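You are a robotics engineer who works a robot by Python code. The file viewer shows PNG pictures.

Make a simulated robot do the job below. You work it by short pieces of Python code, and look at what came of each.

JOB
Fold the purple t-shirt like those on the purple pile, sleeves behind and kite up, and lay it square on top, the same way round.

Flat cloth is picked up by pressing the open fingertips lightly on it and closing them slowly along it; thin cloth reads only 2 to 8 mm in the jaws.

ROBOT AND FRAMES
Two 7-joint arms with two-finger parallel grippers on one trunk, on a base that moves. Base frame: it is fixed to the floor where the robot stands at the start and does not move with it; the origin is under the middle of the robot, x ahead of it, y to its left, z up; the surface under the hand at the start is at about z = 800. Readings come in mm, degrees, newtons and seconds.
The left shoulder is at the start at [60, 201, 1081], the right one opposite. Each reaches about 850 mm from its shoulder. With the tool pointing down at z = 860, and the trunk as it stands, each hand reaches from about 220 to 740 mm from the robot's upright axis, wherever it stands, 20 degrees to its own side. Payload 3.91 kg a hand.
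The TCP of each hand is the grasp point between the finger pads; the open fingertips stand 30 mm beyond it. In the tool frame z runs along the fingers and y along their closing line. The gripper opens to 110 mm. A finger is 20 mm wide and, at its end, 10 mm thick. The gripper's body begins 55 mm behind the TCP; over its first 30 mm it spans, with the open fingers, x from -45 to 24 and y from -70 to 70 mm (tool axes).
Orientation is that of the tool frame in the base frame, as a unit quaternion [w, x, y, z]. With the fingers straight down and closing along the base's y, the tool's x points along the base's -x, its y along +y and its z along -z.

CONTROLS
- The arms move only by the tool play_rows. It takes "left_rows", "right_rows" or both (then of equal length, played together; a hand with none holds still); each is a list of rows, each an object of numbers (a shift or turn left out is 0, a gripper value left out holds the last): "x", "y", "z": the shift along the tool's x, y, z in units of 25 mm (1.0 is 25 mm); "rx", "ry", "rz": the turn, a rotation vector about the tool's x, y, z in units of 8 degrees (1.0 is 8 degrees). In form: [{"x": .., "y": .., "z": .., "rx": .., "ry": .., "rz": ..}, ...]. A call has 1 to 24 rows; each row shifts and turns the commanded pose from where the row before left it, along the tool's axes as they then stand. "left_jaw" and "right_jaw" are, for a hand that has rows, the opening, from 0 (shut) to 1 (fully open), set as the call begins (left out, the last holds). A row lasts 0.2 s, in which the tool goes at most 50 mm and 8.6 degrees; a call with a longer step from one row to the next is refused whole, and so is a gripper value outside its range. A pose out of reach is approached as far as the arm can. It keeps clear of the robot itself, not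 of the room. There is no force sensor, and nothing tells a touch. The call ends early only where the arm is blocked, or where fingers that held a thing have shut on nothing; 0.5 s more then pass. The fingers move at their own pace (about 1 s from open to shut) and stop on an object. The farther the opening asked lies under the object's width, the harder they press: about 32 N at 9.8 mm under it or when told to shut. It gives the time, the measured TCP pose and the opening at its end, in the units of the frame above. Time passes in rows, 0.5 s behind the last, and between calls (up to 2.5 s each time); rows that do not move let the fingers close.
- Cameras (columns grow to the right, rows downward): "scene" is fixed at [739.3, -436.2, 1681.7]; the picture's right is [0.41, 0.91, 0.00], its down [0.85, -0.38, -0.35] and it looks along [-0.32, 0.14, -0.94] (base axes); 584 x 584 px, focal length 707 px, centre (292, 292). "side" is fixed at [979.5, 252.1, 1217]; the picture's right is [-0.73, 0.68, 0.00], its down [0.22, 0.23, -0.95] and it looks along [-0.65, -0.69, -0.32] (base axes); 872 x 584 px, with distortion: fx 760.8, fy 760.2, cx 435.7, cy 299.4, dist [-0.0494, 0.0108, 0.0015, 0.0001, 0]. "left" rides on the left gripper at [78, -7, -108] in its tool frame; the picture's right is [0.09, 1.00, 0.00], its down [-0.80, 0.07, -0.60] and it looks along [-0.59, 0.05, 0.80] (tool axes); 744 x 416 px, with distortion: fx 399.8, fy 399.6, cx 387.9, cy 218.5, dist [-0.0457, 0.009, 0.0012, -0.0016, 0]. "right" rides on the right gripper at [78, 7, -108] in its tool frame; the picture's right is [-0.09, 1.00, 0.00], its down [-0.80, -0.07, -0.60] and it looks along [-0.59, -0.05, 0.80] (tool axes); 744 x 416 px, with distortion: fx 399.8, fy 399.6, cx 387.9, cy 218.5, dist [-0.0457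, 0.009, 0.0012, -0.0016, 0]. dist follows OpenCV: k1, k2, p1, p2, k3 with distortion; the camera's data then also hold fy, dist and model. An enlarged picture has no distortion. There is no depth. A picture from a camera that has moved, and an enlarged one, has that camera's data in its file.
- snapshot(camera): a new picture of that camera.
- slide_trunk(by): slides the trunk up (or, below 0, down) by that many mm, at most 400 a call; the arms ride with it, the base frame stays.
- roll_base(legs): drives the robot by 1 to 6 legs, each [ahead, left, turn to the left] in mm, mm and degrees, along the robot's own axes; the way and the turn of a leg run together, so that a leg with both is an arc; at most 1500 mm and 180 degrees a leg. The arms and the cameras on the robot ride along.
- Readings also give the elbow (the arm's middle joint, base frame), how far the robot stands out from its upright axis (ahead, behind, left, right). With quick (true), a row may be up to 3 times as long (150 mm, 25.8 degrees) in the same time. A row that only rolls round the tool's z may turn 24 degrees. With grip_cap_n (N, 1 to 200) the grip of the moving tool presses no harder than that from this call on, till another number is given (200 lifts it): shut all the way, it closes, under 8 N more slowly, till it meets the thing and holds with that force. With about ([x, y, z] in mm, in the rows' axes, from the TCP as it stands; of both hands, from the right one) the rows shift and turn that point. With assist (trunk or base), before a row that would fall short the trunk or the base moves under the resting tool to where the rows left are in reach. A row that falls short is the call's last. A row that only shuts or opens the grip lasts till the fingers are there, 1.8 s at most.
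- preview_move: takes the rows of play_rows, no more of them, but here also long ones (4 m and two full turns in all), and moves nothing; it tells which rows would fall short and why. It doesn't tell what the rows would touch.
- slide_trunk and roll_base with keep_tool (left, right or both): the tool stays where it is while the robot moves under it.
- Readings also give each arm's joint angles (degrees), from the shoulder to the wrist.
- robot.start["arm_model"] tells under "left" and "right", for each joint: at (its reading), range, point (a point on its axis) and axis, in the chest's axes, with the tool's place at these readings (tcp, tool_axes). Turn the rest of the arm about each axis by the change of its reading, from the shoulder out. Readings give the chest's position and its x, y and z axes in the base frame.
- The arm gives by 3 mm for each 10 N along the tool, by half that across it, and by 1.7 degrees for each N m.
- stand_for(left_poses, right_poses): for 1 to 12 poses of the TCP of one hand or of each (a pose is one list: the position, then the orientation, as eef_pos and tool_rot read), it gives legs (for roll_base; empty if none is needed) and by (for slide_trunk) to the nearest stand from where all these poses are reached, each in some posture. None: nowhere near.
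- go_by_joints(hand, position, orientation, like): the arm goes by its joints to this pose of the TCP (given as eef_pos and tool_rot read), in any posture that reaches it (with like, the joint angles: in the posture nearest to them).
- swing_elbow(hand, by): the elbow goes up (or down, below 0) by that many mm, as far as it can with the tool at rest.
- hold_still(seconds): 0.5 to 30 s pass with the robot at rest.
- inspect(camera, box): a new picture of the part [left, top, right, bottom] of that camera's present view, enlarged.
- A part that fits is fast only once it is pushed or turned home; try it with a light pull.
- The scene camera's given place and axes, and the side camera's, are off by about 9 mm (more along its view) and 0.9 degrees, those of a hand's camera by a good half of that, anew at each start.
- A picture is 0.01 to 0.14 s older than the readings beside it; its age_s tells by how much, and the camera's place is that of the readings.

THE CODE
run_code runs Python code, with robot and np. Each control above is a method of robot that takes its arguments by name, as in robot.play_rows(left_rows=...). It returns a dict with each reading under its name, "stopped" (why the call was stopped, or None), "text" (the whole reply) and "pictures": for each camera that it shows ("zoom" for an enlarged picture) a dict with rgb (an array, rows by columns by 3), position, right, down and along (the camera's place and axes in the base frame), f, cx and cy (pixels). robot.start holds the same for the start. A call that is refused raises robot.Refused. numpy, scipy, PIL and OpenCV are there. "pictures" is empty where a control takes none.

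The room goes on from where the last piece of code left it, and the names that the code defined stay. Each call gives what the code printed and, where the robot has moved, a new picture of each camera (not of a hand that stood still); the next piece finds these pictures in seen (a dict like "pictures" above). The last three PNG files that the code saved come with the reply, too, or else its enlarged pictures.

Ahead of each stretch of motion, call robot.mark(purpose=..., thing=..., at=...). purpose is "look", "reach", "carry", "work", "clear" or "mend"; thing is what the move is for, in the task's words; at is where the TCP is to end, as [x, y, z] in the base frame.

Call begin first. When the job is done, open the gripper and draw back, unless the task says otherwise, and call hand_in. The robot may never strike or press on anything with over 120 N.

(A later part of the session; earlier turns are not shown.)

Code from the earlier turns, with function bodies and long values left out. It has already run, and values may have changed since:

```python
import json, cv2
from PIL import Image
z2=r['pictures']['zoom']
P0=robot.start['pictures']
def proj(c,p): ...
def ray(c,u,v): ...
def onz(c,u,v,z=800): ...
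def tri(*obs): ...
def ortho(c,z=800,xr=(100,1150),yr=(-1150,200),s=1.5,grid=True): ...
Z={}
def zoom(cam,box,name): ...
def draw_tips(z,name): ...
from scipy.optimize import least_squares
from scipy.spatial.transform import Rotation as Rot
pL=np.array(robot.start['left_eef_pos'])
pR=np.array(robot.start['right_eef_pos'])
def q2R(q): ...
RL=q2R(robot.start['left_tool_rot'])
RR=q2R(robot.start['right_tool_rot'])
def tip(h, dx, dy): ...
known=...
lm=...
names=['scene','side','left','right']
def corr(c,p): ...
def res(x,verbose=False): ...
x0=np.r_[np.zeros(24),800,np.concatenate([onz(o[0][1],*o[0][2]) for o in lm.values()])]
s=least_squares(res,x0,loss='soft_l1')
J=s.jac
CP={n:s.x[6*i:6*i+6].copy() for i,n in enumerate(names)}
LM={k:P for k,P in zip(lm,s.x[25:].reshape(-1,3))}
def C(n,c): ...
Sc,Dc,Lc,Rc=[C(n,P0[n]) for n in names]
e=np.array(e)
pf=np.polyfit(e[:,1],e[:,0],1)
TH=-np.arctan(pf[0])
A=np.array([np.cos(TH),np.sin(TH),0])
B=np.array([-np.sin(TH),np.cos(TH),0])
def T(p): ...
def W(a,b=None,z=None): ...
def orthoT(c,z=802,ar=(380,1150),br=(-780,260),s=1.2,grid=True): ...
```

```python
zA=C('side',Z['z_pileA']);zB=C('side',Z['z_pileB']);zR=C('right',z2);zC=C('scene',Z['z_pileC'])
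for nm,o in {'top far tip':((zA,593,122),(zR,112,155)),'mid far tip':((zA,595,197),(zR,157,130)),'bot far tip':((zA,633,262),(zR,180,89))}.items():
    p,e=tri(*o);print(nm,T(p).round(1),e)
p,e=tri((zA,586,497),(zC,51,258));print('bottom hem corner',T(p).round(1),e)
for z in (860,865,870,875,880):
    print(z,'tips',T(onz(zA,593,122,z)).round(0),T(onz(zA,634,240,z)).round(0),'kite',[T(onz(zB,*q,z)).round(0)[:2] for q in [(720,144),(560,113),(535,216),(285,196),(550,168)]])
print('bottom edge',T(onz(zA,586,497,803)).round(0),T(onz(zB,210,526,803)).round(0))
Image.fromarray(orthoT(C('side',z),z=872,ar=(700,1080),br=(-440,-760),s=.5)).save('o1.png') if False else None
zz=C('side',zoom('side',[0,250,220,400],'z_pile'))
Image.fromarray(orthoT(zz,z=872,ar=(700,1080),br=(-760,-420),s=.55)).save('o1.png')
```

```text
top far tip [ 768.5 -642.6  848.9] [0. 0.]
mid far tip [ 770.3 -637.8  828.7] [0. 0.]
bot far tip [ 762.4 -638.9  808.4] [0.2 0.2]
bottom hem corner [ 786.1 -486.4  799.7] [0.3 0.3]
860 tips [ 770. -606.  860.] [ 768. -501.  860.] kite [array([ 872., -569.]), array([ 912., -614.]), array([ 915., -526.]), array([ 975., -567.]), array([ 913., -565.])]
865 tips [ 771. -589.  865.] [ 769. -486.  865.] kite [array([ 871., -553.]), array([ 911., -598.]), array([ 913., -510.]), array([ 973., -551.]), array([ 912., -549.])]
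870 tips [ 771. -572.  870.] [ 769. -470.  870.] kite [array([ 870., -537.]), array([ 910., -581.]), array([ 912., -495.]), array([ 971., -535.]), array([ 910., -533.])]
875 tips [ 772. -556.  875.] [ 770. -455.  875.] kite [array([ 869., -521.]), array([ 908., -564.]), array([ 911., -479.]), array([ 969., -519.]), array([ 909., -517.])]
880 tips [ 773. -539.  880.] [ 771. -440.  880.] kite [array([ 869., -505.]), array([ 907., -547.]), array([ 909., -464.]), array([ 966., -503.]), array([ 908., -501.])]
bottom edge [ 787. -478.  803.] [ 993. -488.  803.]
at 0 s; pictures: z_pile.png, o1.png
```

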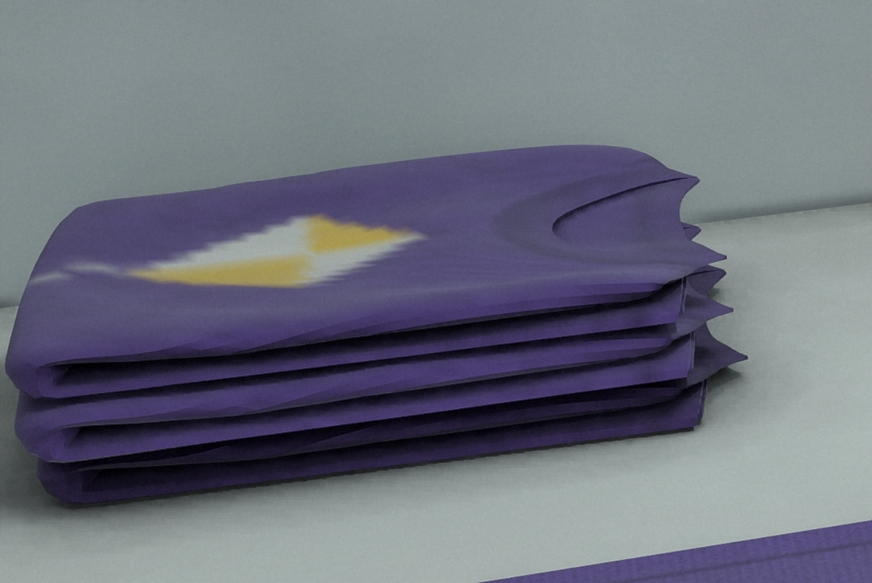

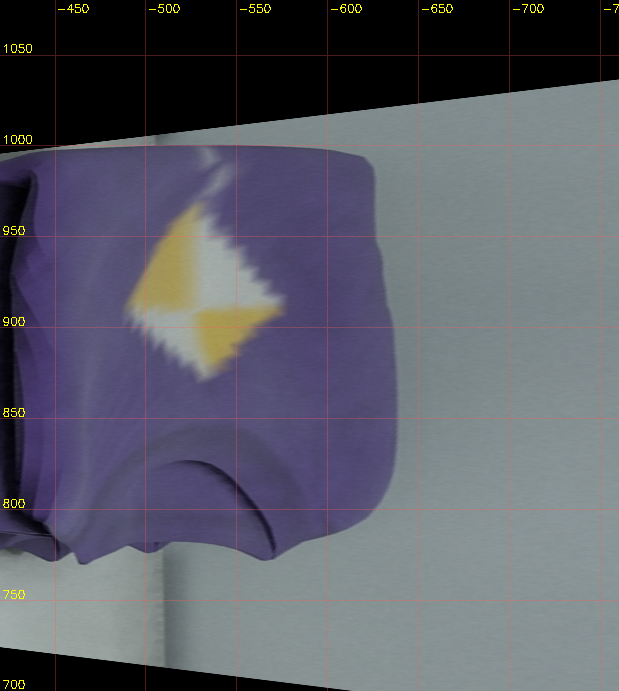

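```python
print('label',tri((Sc,368,70),(Dc,748,372)))
print('chest corner bottom',tri((Sc,259,94),(Dc,654,355)))
print('skirting',[T(onz(Sc,u,v,0)).round(0) for u,v in [(58,250),(68,150)]],[T(onz(Sc,u,v,80)).round(0) for u,v in [(39,250),(49,150)]])
for zb in (200,250,300,350):
    print(zb,[onz(Sc,u,v,zb).round(0)[:2] for u,v in [(288,152),(357,127),(228,160),(385,83),(459,195),(250,225),(445,230)]])
zoom('scene',[200,0,480,280],'z_base'); zoom('side',[600,250,872,584],'z_base2')
def Rtool(yaw,tilt=0,roll=0):
    # yaw (deg) relative to the table's ahead; tilt>0: about the table's b axis, fingertips swing ahead
    R0=np.diag([-1.,1,-1])
    return Rot.from_euler('z',TH).as_matrix()@Rot.from_euler('y',-tilt,degrees=True).as_matrix()@Rot.from_euler('x',roll,degrees=True).as_matrix()@Rot.from_euler('z',yaw,degrees=True).as_matrix()@R0
def R2q(R): q=Rot.from_matrix(R).as_quat(); return [q[3],q[0],q[1],q[2]]
def pose(a,b,z,yaw,tilt=0,roll=0): return list(W(a,b,z))+R2q(Rtool(yaw,tilt,roll))
def showstand(l,r):
    o=robot.stand_for(left_poses=l,right_poses=r); print(o['text'] if isinstance(o,dict) and 'text' in o else o); return o
o=showstand([pose(1000,-500,895,90)],[pose(1000,-672,895,90)]);print(o)
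o=showstand([pose(876,95,830,90),pose(676,95,830,90)],[pose(876,-350,830,90),pose(676,-350,830,90)])
```

```text
label (array([178.7, -78.7, 874.9]), array([0.9, 0.9]))
chest corner bottom (array([ 127.6, -227.3,  837.8]), array([0.4, 0.4]))
skirting [array([  37., -734.,    0.]), array([-271., -729.,    0.])] [array([  73., -754.,   80.]), array([-220., -752.,   80.])]
200 [array([-141.,  -71.]), array([-138.,  116.]), array([-180., -215.]), array([-229.,  239.]), array([135., 255.]), array([   6., -233.]), array([204., 180.])]
250 [array([-111.,  -83.]), array([-108.,   97.]), array([-149., -222.]), array([-196.,  216.]), array([156., 232.]), array([  31., -240.]), array([222., 160.])]
300 [array([-82., -96.]), array([-79.,  78.]), array([-118., -230.]), array([-164.,  194.]), array([176., 209.]), array([  56., -247.]), array([240., 139.])]
350 [array([ -52., -108.]), array([-49.,  60.]), array([ -87., -237.]), array([-131.,  171.]), array([196., 185.]), array([  80., -254.]), array([258., 118.])]
legs: [[300.0, -525.0, 0.0], [0.0, 0.0, -30.0]]
by: 0.0
{'stopped': None, 'text': 'legs: [[300.0, -525.0, 0.0], [0.0, 0.0, -30.0]]\nby: 0.0', 'legs': [[300.0, -525.0, 0.0], [0.0, 0.0, -30.0]], 'by': 0.0, 'pictures': {}}
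legs: [[300.0, -225.0, 0.0]]
by: 0.0
at 0 s; pictures: scene, side, z_base.png, z_base2.png
```

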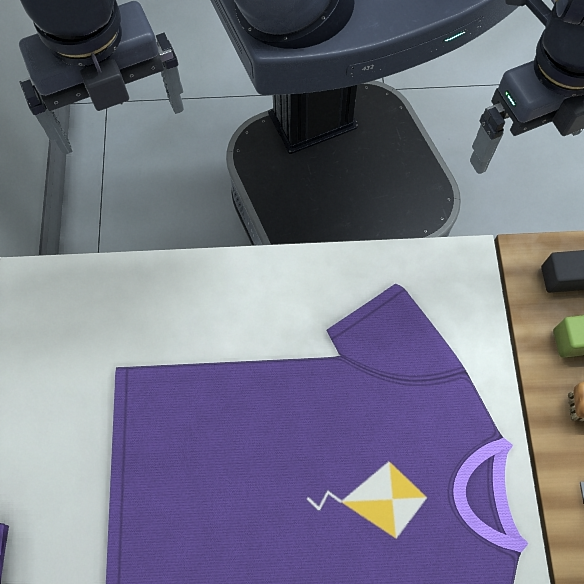

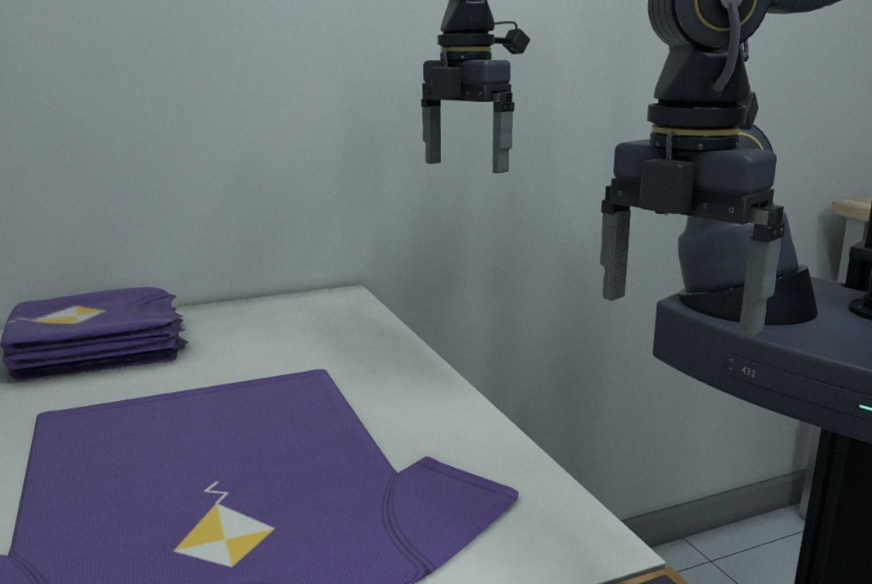

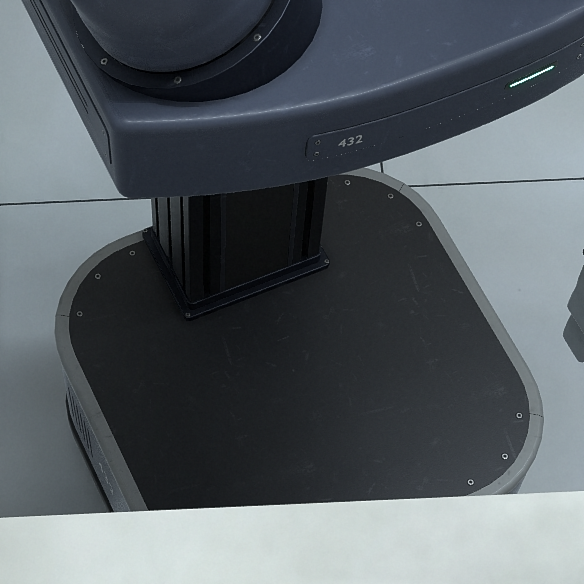

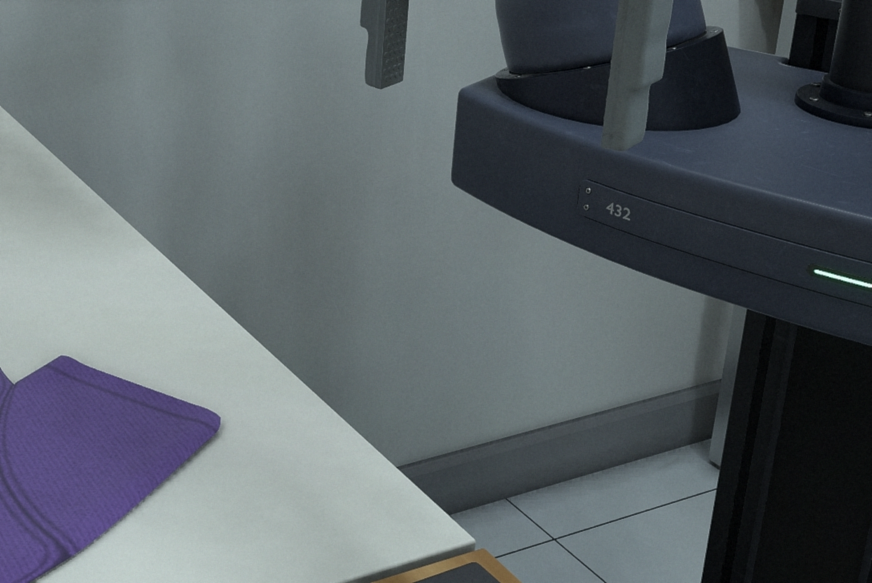

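```python
def standT(o):
    if o is None or o.get('legs') is None: return None
    x,y,h=robot.start['robot x, y, heading']
    for l in o['legs']:
        c,s_=np.cos(np.radians(h)),np.sin(np.radians(h)); x+=c*l[0]-s_*l[1]; y+=s_*l[0]+c*l[1]; h+=l[2]
    return T([x,y,0]).round(0)[:2],round(h-np.degrees(TH),1),o['by']
for a in (900,1000,1050,1100,1150,1200,1300):
    for b in (-130,-586):
        try:
            o=robot.stand_for(left_poses=[pose(a,b+80,895,-90)],right_poses=[pose(a,b-80,895,90)])
            print(a,b,standT(o),o['text'].replace('\n',' '))
        except Exception as ex: print(a,b,ex)
```

```text
900 -130 (array([ 414., -244.]), np.float64(21.1), 0.0) legs: [[300.0, -375.0, 0.0]] by: 0.0
900 -586 (array([ 468., -384.]), np.float64(6.1), 0.0) legs: [[300.0, -525.0, 0.0], [0.0, 0.0, -15.0]] by: 0.0
1000 -130 (array([ 457., -148.]), np.float64(6.1), 0.0) legs: [[375.0, -300.0, 0.0], [0.0, 0.0, -15.0]] by: 0.0
1000 -586 (array([ 468., -384.]), np.float64(-8.9), 0.0) legs: [[300.0, -525.0, 0.0], [0.0, 0.0, -30.0]] by: 0.0
1050 -130 (array([500., -51.]), np.float64(-8.9), 0.0) legs: [[450.0, -225.0, 0.0], [0.0, 0.0, -30.0]] by: 0.0
1050 -586 (array([ 468., -384.]), np.float64(-8.9), 0.0) legs: [[300.0, -525.0, 0.0], [0.0, 0.0, -30.0]] by: 0.0
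1100 -130 (array([500., -51.]), np.float64(-8.9), 0.0) legs: [[450.0, -225.0, 0.0], [0.0, 0.0, -30.0]] by: 0.0
1100 -586 None legs: None by: None
1150 -130 None legs: None by: None
1150 -586 None legs: None by: None
1200 -130 None legs: None by: None
1200 -586 None legs: None by: None
1300 -130 None legs: None by: None
1300 -586 None legs: None by: None
at 0 s; pictures: scene, side
```

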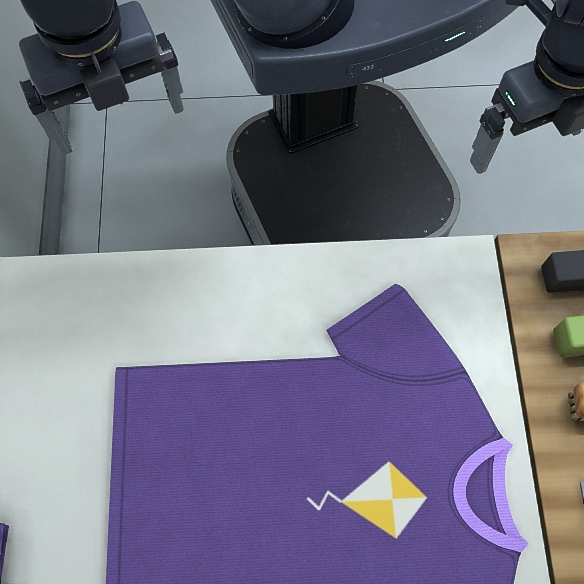

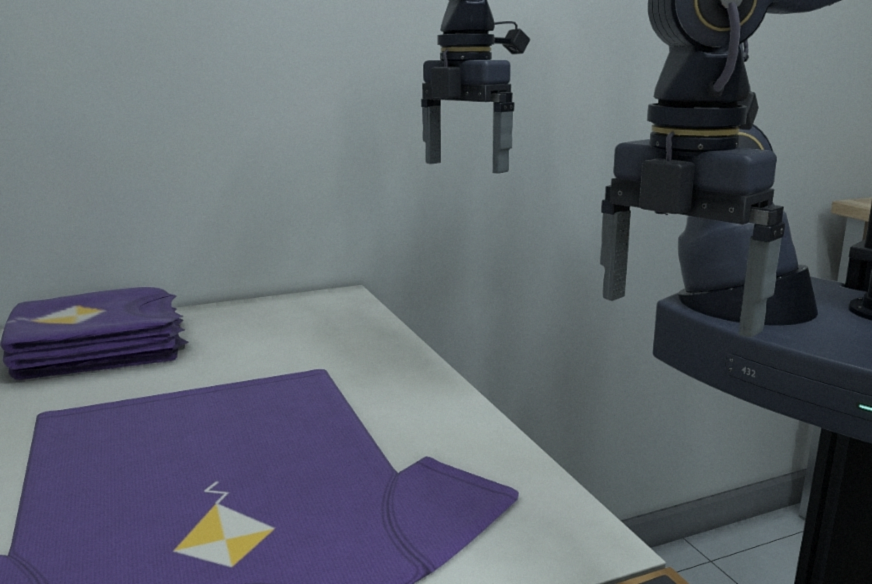

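```python
ST=dict(robot.start)
def upd(r):
    for k,v in r.items():
        if k not in('pictures','text'): ST[k]=v
    return r
def baseT():
    x,y,h=ST['robot x, y, heading']; return T([x,y,0])[:2].round(1),round(h-np.degrees(TH),2)
def leg_to(a,b,hd):
    x,y,h=ST['robot x, y, heading']; p=W(a,b,0)-[x,y,0]; dh=hd+np.degrees(TH)-h
    # constant-twist arc that ends at p with the turn dh
    c,s_=np.cos(np.radians(h)),np.sin(np.radians(h)); d=np.array([c*p[0]+s_*p[1],-s_*p[0]+c*p[1]])
    t=np.radians(dh)
    V=np.eye(2) if abs(t)<1e-6 else np.array([[np.sin(t),-(1-np.cos(t))],[1-np.cos(t),np.sin(t)]])/t
    v=np.linalg.solve(V,d); return [float(v[0]),float(v[1]),float(dh)]
def tipT(h):
    R=q2R(ST[h+'_tool_rot']); return T(np.array(ST[h+'_eef_pos'])+30*R[:,2])
def show():
    for h in('left','right'):
        print(h,'tip',tipT(h).round(1),'w',ST[h+'_grip_width'],'q',ST[h+'_joint angles'],'elbow',T(ST[h+'_elbow']).round(0))
    print('base',baseT(),'chest z',ST['chest position'][2],'t',ST['t'],'stopped',ST['stopped'])
robot.mark(purpose='reach',thing='purple t-shirt',at=list(W(676,92,830)))
upd(robot.slide_trunk(by=50))
lg=leg_to(170,-128,0);print(lg)
r=upd(robot.roll_base(legs=[lg]));print(r['text']);show()
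```

```text
[146.23715977189815, -155.3109194475338, -21.128964956174652]
t: 3.3
left_eef_pos: [516.5, -367.3, 1100.3]
left_tool_rot: [-0.001, 0.184, 0.983, 0.001]
left_grip_width: 110.2
left_joint angles: [-38.2, 39.5, -3.5, 84.7, -15.2, 68.4, 42.4]
left_elbow: [386.0, -106.0, 1421.0]
right_eef_pos: [215.9, -681.8, 1158.4]
right_tool_rot: [-0.001, 0.184, 0.983, 0.002]
right_grip_width: 110.2
right_joint angles: [33.9, -9.1, 1.6, 105.6, -17.3, 73.3, -28.8]
right_elbow: [23.0, -451.0, 1455.0]
trunk travel left (down, up): [-575.0, 15.0]
robot x, y, heading: [112.4, -178.9, -21.2]
stands out: [500.0, 290.0, 300.0, 500.0]
chest position: [113.7, -179.4, 1130.6]
chest axes: [[0.9322, -0.362, -0.0015], [0.362, 0.9322, 0.0013], [0.001, -0.0017, 1.0]]
left tip [ 614.1 -156.4 1070.3] w 110.2 q [-38.2, 39.5, -3.5, 84.7, -15.2, 68.4, 42.4] elbow [ 398.   40. 1421.]
right tip [ 447.1 -558.  1128.4] w 110.2 q [33.9, -9.1, 1.6, 105.6, -17.3, 73.3, -28.8] elbow [ 184. -412. 1455.]
base (array([ 169.3, -126.4]), np.float64(-0.07)) chest z 1130.6 t 3.3 stopped None
at 3 s; pictures: scene, right, left, side
```

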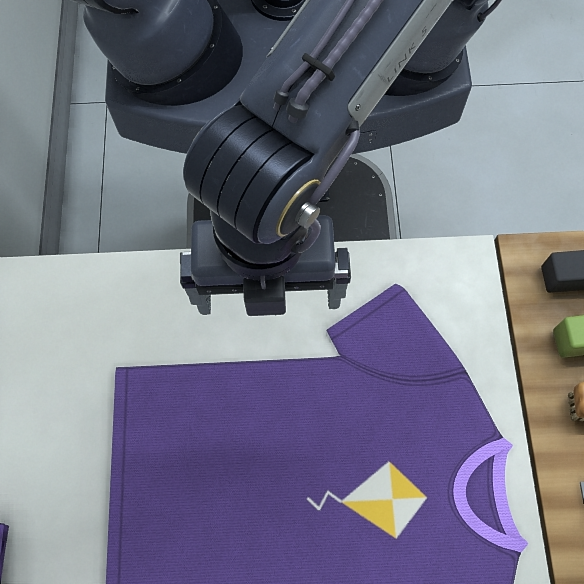

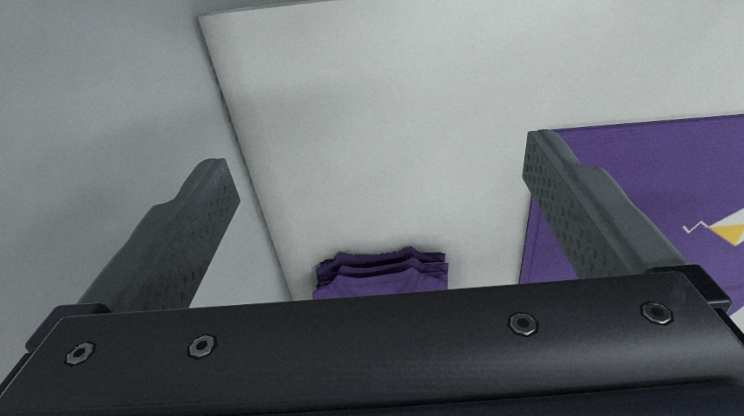

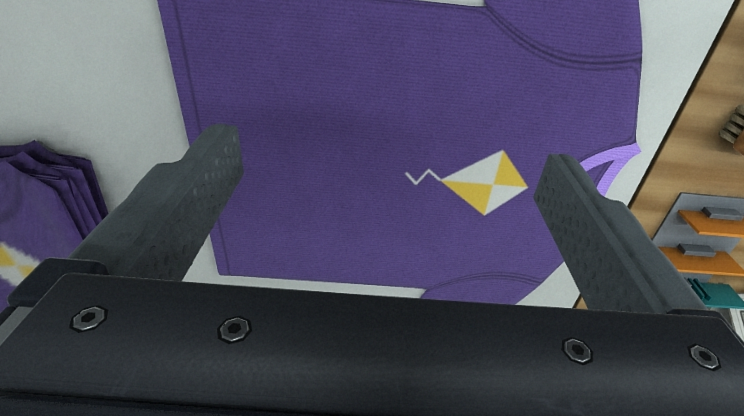

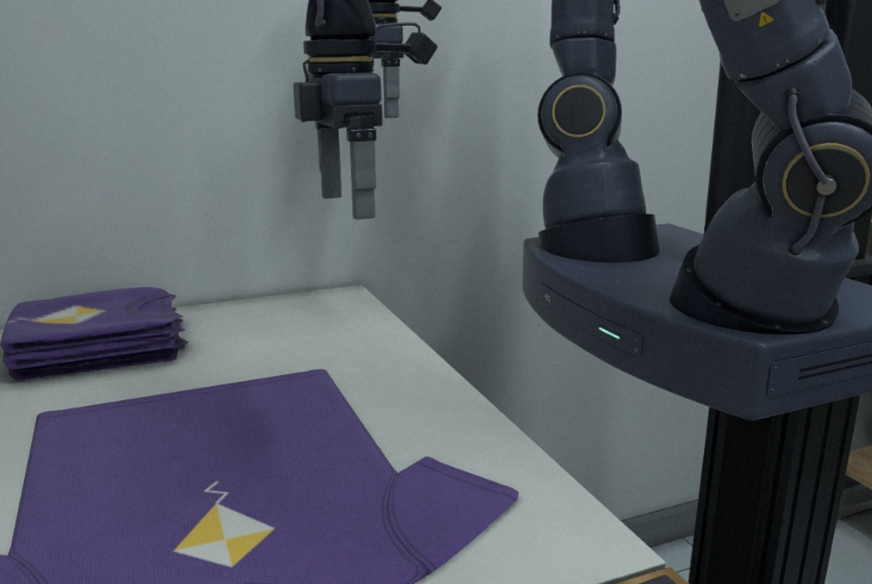

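```python
L1=C('left',seen['left']);R1=C('right',seen['right'])
print('check kite c',T(onz(L1,493,184,802)).round(1),'hemN',T(onz(R1,555,129,802)).round(1),'table corner',T(onz(R1,199,16,799)).round(1), 'hemF',T(onz(L1,219,275,802)).round(1))
zp=C('right',zoom('right',[295,225,465,320],'z_pR'))
zl=C('left',zoom('left',[0,125,200,315],'z_pL'))
Image.fromarray(orthoT(zp,z=850,ar=(680,860),br=(-730,-440),s=.35)).save('o1.png')
```

```text
check kite c [777.8 -23.1 802. ] hemN [ 595.2 -348.1  802. ] table corner [ 431.4 -742.4  799. ] hemF [ 958.6 -367.8  802. ]
at 3 s; pictures: z_pR.png, z_pL.png, o1.png
```

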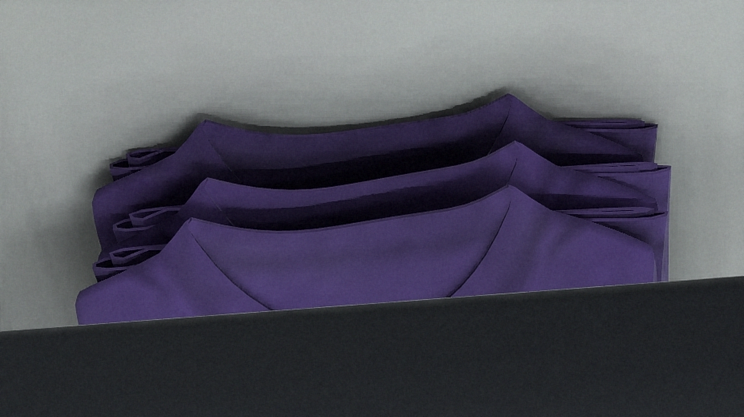

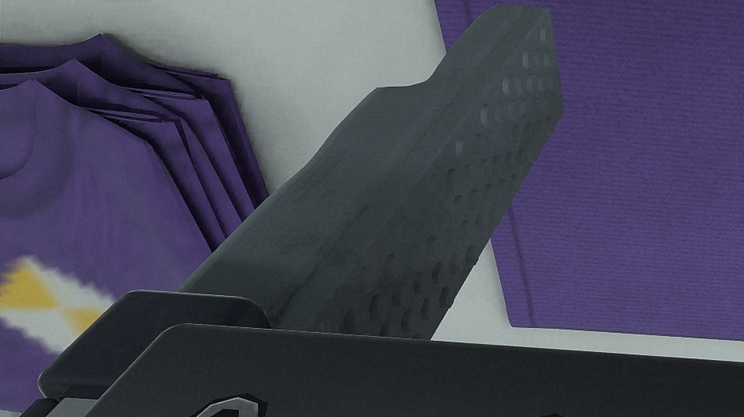

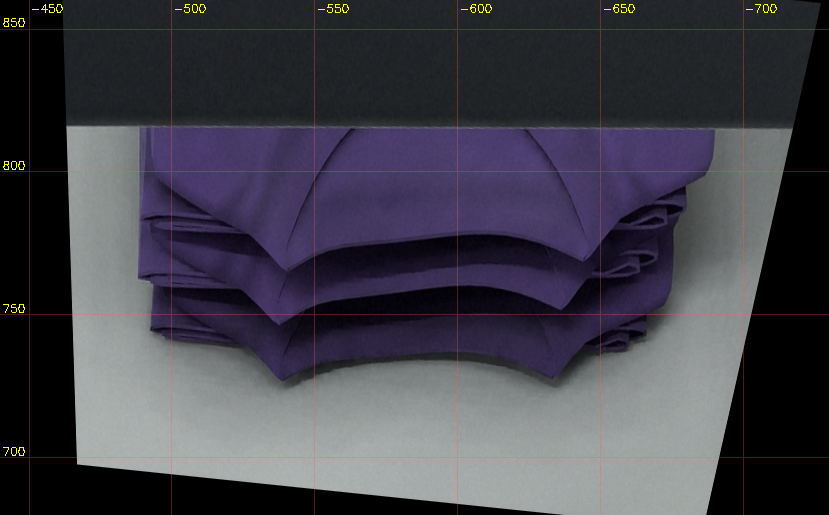

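```python
from scipy.interpolate import PchipInterpolator
# state of a hand: [a,b,z of the fingertips, yaw, tilt, roll]
def st2pose(s_):
    R=Rtool(*s_[3:6]); return W(*s_[:3])-30*R[:,2],R
CMD={}
def sync(h): CMD[h]=(np.array(ST[h+'_eef_pos'],float),q2R(ST[h+'_tool_rot']))
def mkrows(h,states,start=None):
    p,R=CMD[h] if start is None else start; rows=[]
    for s_ in states:
        p2,R2=st2pose(s_); d=R.T@(p2-p)/25; rv=np.degrees(Rot.from_matrix(R.T@R2).as_rotvec())/8
        assert np.linalg.norm(d)<=2 and np.linalg.norm(rv)<=1.075,(h,s_,d,rv)
        rows.append(dict(zip(['x','y','z','rx','ry','rz'],map(float,np.r_[d,rv])))); p,R=p2,R2
    return rows,(p,R)
def path(keys,n,ts=None,ease=.5):
    keys=np.array(keys,float)
    if ts is None: ts=np.linspace(0,1,len(keys))
    u=np.arange(1,n+1)/n; u=(1-ease)*u+ease*(1-np.cos(np.pi*u))/2
    return PchipInterpolator(ts,keys)(u)
CUR={}
def play(l=None,r=None,preview=False,**kw):
    args={};ends={}
    for h,s_ in(('left',l),('right',r)):
        if s_ is not None: args[h+'_rows'],ends[h]=mkrows(h,s_)
    if preview:
        o=robot.preview_move(**args); print(o['text']); return o
    o=upd(robot.play_rows(**args,**kw))
    for h,s_ in(('left',l),('right',r)):
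        if s_ is not None: CMD[h]=ends[h]; CUR[h]=np.array(s_[-1],float)
    if o['stopped']: print('STOPPED',o['text'])
    return o
sync('left');sync('right')
l0=np.r_[tipT('left'),0,0,0];r0=np.r_[tipT('right'),0,0,0]
lp=path([l0,[670,55,920,-55,0,0],[677.5,92,822,-90,0,0]],15,[0,.6,1],.3)
rp=path([r0,[645,-385,935,55,0,0],[677.5,-351,822,90,0,0]],15,[0,.6,1],.3)
o=play(lp,rp,preview=True)
```

```text
every row is in reach
at 3 s; pictures: scene, side
```

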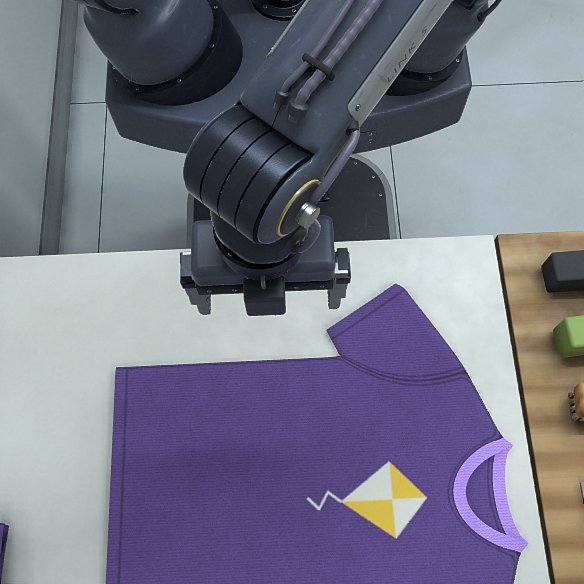

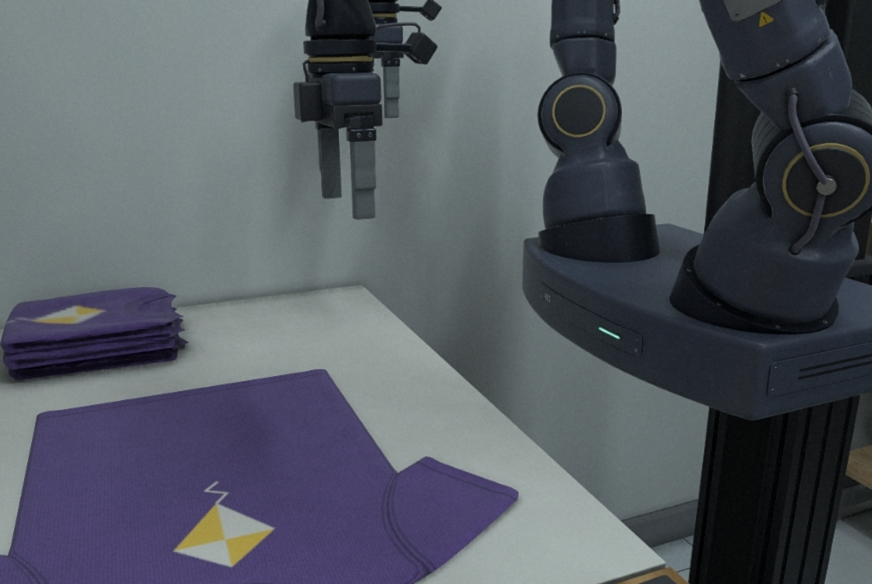

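```python
robot.mark(purpose='reach',thing='purple t-shirt, near fold line at shoulder and hem',at=list(W(677.5,92,830)))
o=play(lp,rp,left_jaw=.42,right_jaw=.42);show()
print(CUR)
```

```text
left tip [677.2  93.5 822.9] w 46.4 q [9.5, 54.2, 6.0, 92.0, -41.2, 39.3, -62.4] elbow [ 500.  187. 1301.]
right tip [ 676.5 -350.8  822.6] w 45.7 q [17.2, 55.2, 16.2, 92.0, -52.0, 43.9, -56.4] elbow [ 493. -470. 1284.]
base (array([ 169.3, -126.4]), np.float64(-0.07)) chest z 1130.4 t 7.3 stopped None
{'left': array([677.5,  92. , 822. , -90. ,   0. ,   0. ]), 'right': array([ 677.5, -351. ,  822. ,   90. ,    0. ,    0. ])}
at 7 s; pictures: scene, right, left, side
```

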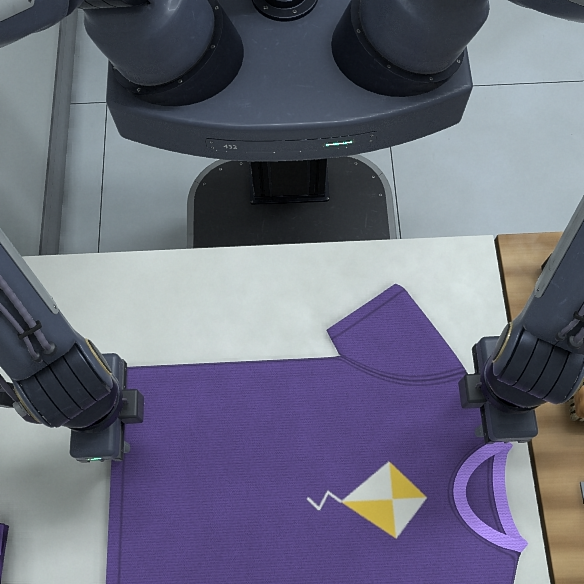

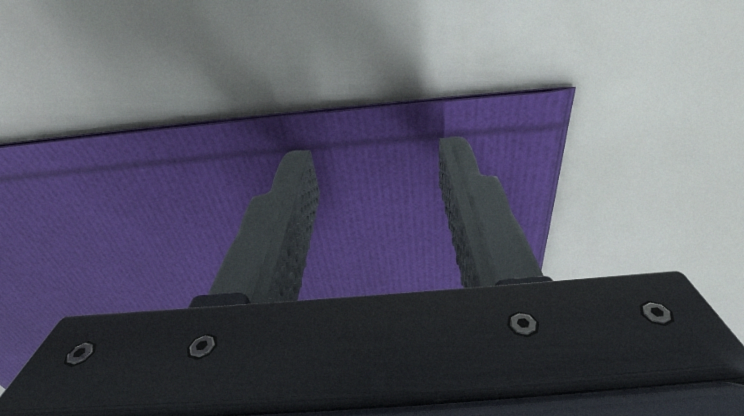

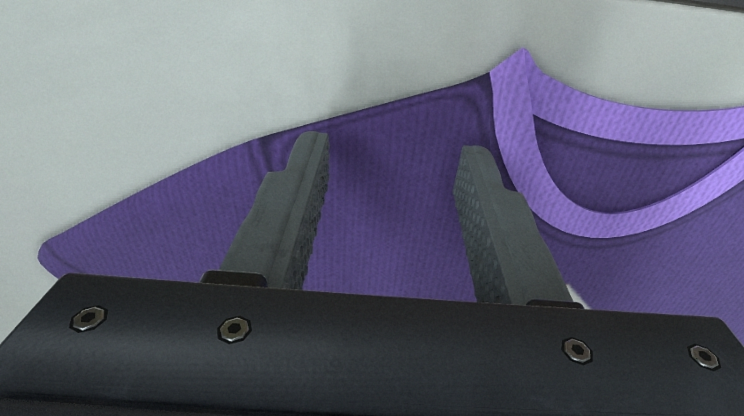

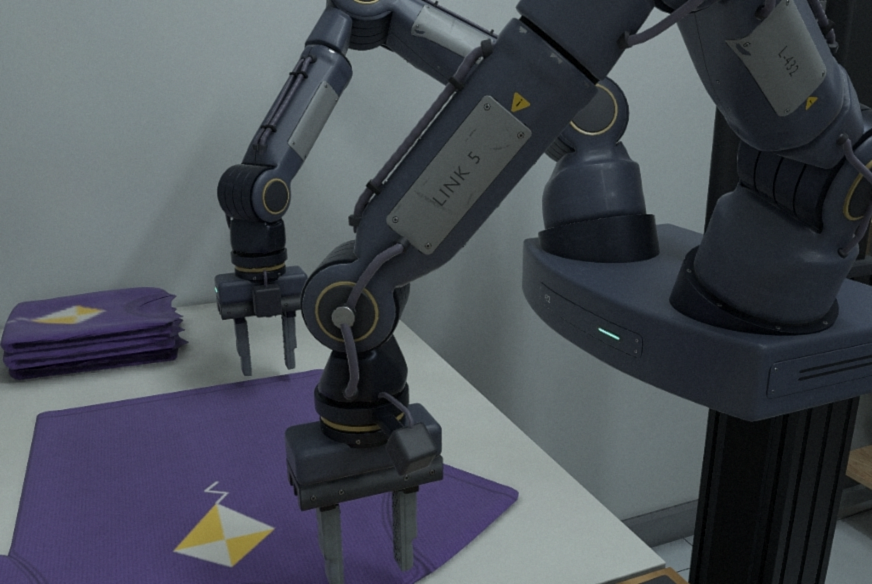

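```python
L2=C('left',seen['left']);R2=C('right',seen['right'])
print('hemN',T(onz(R2,575,87,802)).round(1),'colN',T(onz(L2,525,47,802)).round(1),'colNbase',T(onz(L2,490,72,802)).round(1),'shN',T(onz(L2,251,141,802)).round(1))
p,e=tri((R2,575,87),(C('right',Z['z_R1']),101,78),(C('scene',Z['z_hemS']),269,217));print(T(p).round(1),e)
p,e=tri((L2,525,47),(C('left',Z['z_L2']),634,284),(C('scene',Z['z_collar']),345,119));print(T(p).round(1),e)
def foot(c,a,b,w,z=802,closing='a'):
    im=c['rgb'].copy()
    for sg in(-1,1):
        q=[(sg*w/2,-10),(sg*w/2,10),(sg*(w/2+10),10),(sg*(w/2+10),-10)]
        if closing=='b': q=[(y,x) for x,y in q]
        uv,_=proj(c,np.array([W(a+x,b+y,z) for x,y in q])); cv2.polylines(im,[uv.round().astype(np.int32)],True,(255,60,60),1)
    return im
Image.fromarray(np.vstack([foot(L2,677.5,92,46),foot(R2,677.5,-351,46)])).save('o1.png')
```

```text
hemN [ 596.7 -367.7  802. ] colN [719.3 132.5 802. ] colNbase [708.9 122.5 802. ] shN [617.9  86.2 802. ]
[ 595.4 -366.1  800.8] [1.2 1.  1.2]
[718.9 133.2 801.2] [1.  0.9 0.9]
at 7 s; pictures: o1.png
```

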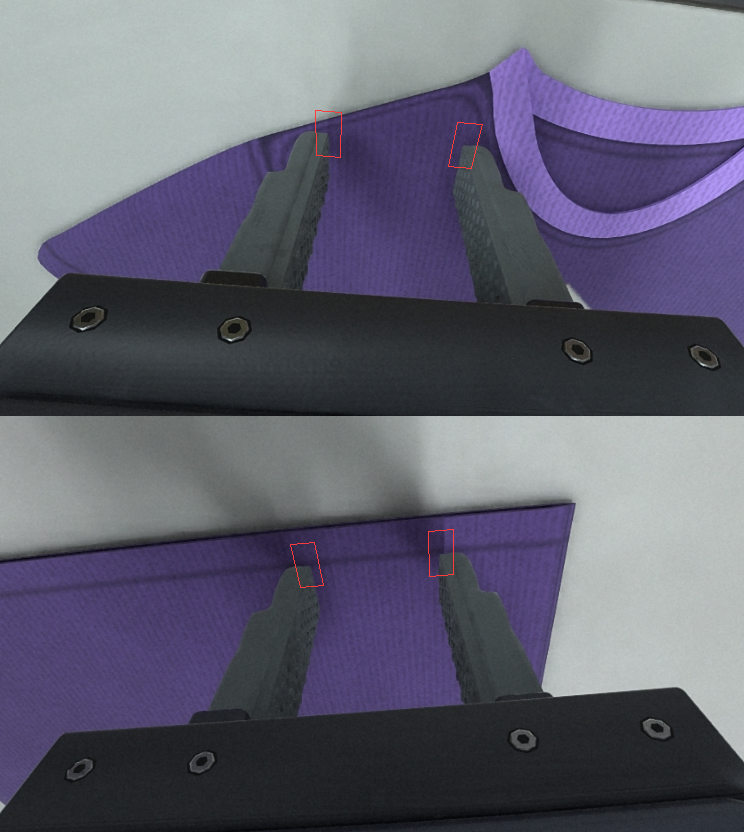

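```python
def to(h,**k):
    s_=CUR[h].copy()
    for n,v in k.items(): s_['a b z yaw tilt roll'.split().index(n)]=v
    return s_
lp=[to('left',z=z,b=90.5) for z in(810,802,798)]; rp=[to('right',z=z,a=678) for z in(810,802,798)]
o=play(lp,rp);show()
```

```text
left tip [677.5  91.5 802.5] w 46.1 q [9.5, 57.3, 4.9, 91.0, -42.2, 37.0, -61.6] elbow [ 509.  183. 1287.]
right tip [ 677.5 -351.   802.4] w 45.7 q [17.1, 58.1, 14.9, 90.7, -53.2, 42.0, -55.7] elbow [ 502. -467. 1270.]
base (array([ 169.3, -126.4]), np.float64(-0.07)) chest z 1130.9 t 8.2 stopped None
at 8 s; pictures: scene, right, left, side
```

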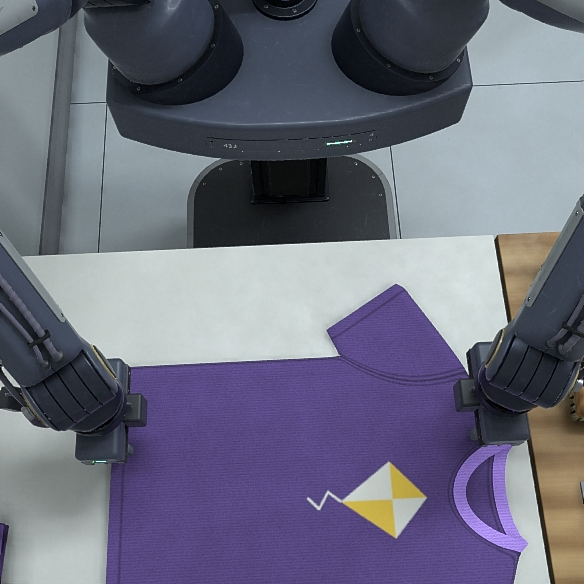

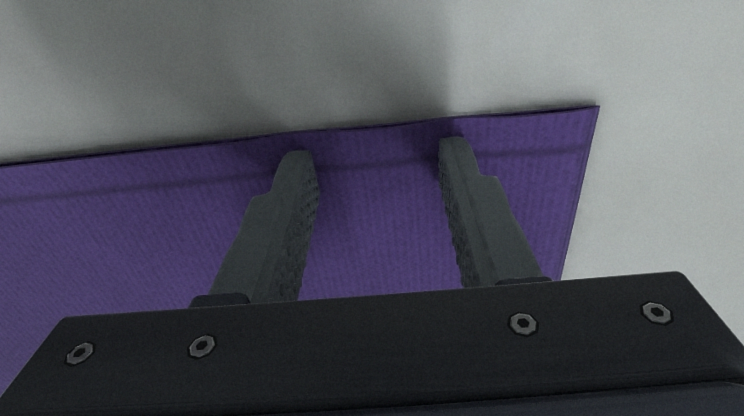

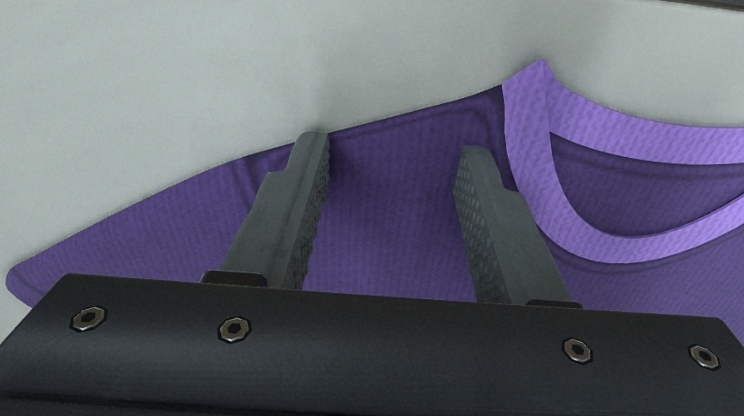

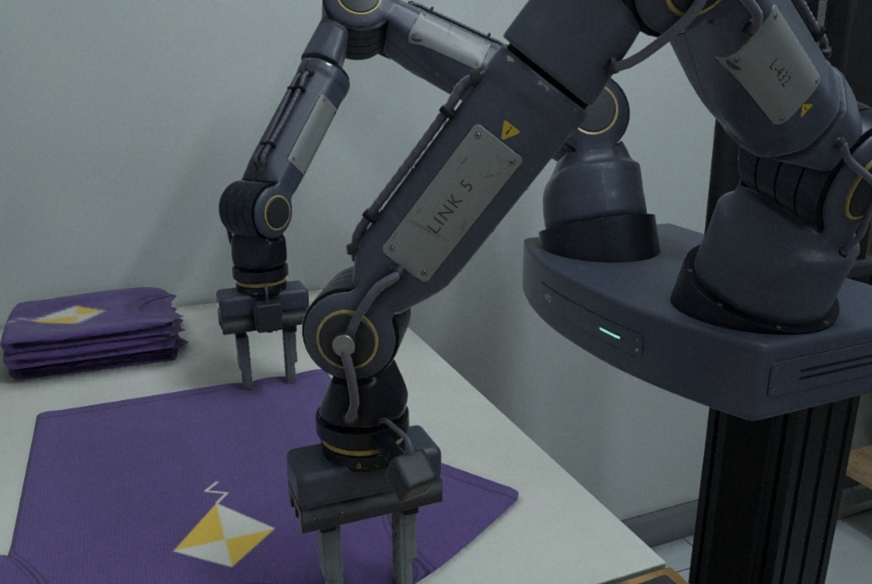

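```python
robot.mark(purpose='work',thing='purple t-shirt, pinch the near fold line',at=list(W(677.5,91,830)))
o=play([to('left',z=799.3)]*6,[to('right',z=799.3)]*6,left_jaw=0,right_jaw=0,grip_cap_n=7);show();print(o['text'][:200])
```

```text
left tip [677.7  91.2 802.6] w 26.6 q [9.2, 57.0, 4.6, 91.4, -42.5, 36.5, -61.1] elbow [ 510.  181. 1288.]
right tip [ 677.6 -350.7  802.5] w 18.7 q [16.9, 57.9, 14.6, 91.0, -53.4, 41.7, -55.3] elbow [ 502. -466. 1271.]
base (array([ 169.3, -126.4]), np.float64(-0.07)) chest z 1130.5 t 10.4 stopped None
t: 10.4
left_eef_pos: [664.8, -159.1, 832.6]
left_tool_rot: [0.003, 0.825, 0.565, 0.002]
left_grip_width: 26.6
left_joint angles: [9.2, 57.0, 4.6, 91.4, -42.5, 36.5, -61.1]
left_elbow: [541.0, -15.0,
at 10 s; pictures: scene, right, left, side
```

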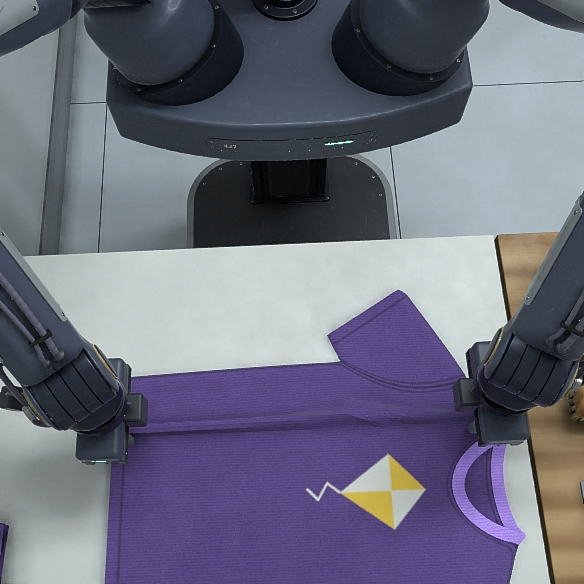

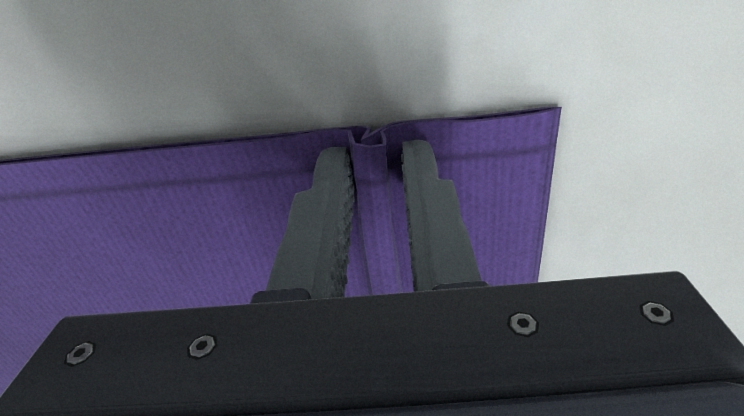

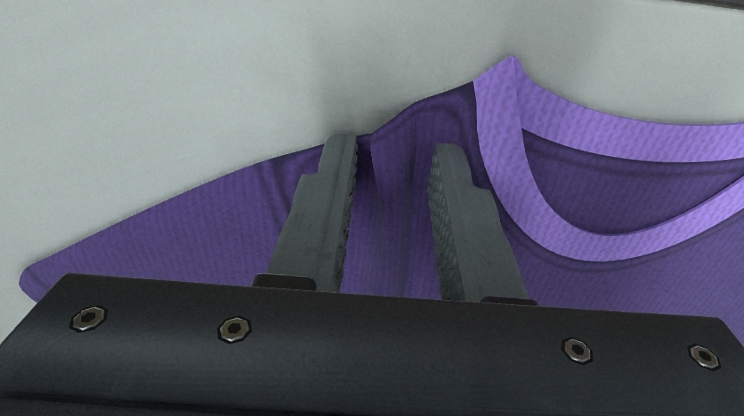

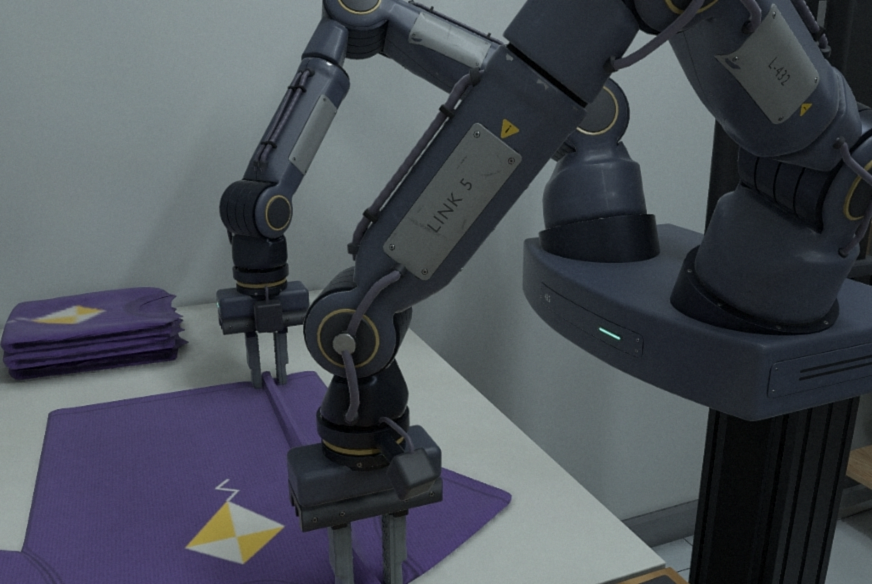

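```python
o=play([to('left')]*4,[to('right')]*4,left_jaw=0,right_jaw=0,grip_cap_n=25);show()
zoom('right',[290,90,470,210],'g1');zoom('left',[300,80,480,200],'g2')
```

```text
left tip [677.8  91.2 802.7] w 3.6 q [9.0, 57.1, 4.5, 91.3, -42.5, 36.7, -61.1] elbow [ 510.  181. 1288.]
right tip [ 677.7 -350.4  802.7] w 3.6 q [16.8, 57.8, 14.6, 91.2, -53.5, 41.5, -55.4] elbow [ 502. -466. 1272.]
base (array([ 169.3, -126.4]), np.float64(-0.07)) chest z 1130.5 t 11.6 stopped None
at 12 s; pictures: scene, right, left, side, g1.png, g2.png
```

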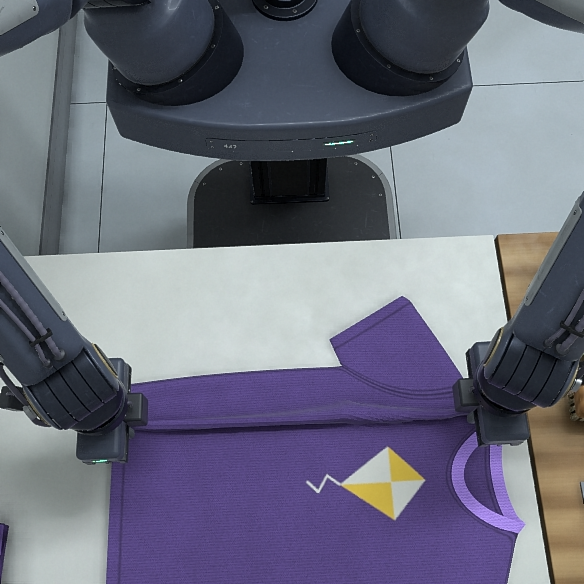

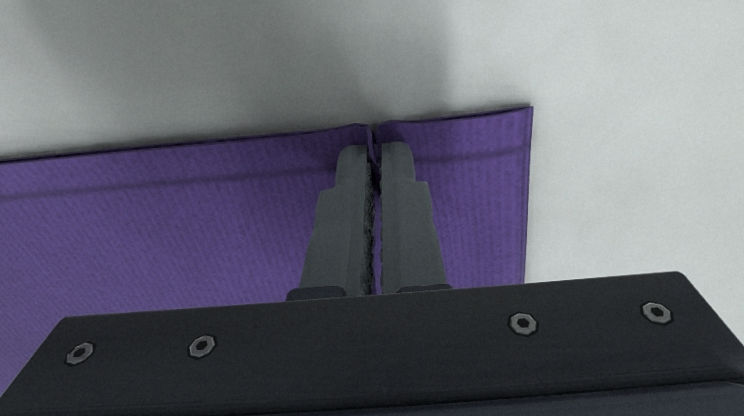

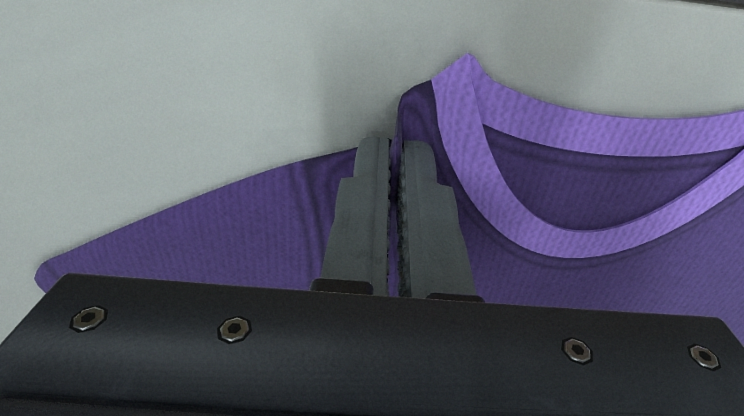

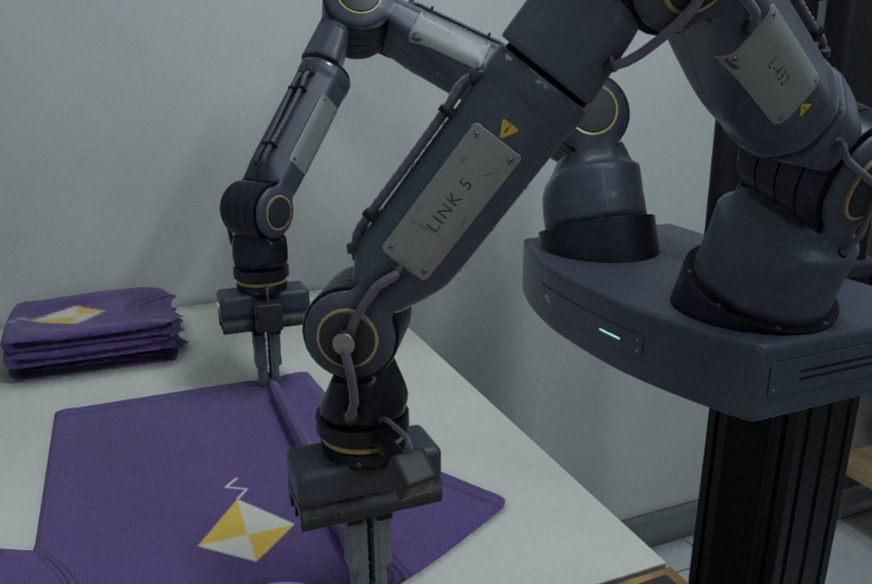

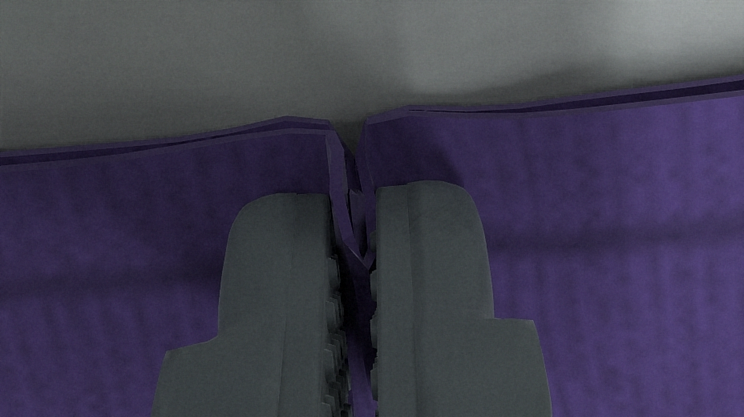

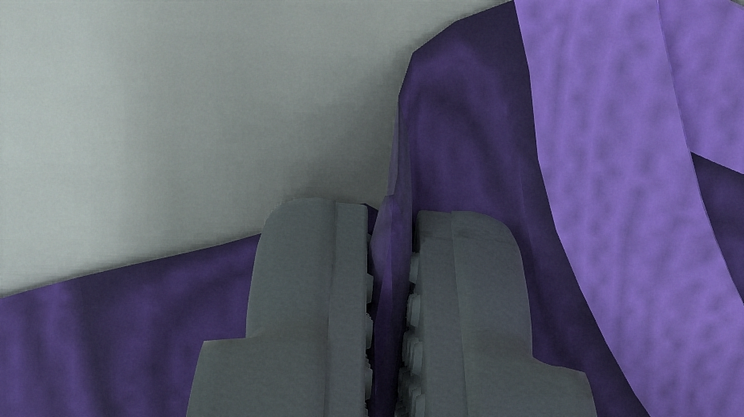

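```python
robot.mark(purpose='work',thing='purple t-shirt, fold the near side and sleeve behind',at=list(W(775,92,1018)))
def both(keys,n,ts=None,ease=.5,bl=None,br=None):
    # keys: [a,z,tilt]; each hand keeps its own b and yaw
    k=path(keys,n,ts,ease); out=[]
    for h,b1 in(('left',bl),('right',br)):
        c=CUR[h]; bs=np.linspace(c[1],c[1] if b1 is None else b1,n+1)[1:]
        out.append([[q[0],b,q[1],c[3],q[2],0] for q,b in zip(k,bs)])
    return out
lp,rp=both([[677.7,799.3,0],[690,850,0],[730,925,0],[775,988,0]],12,[0,.25,.63,1],bl=92,br=-352)
o=play(lp,rp);show()
```

```text
left tip [774.2  92.7 989.4] w 3.6 q [4.9, 49.7, 13.0, 64.7, -32.1, 70.5, -74.4] elbow [ 486.  172. 1329.]
right tip [ 774.2 -351.5  989.5] w 3.6 q [10.7, 50.8, 23.3, 64.4, -40.0, 73.3, -71.5] elbow [ 486. -446. 1314.]
base (array([ 169.3, -126.4]), np.float64(-0.07)) chest z 1130.4 t 14.5 stopped None
at 14 s; pictures: scene, right, left, side
```

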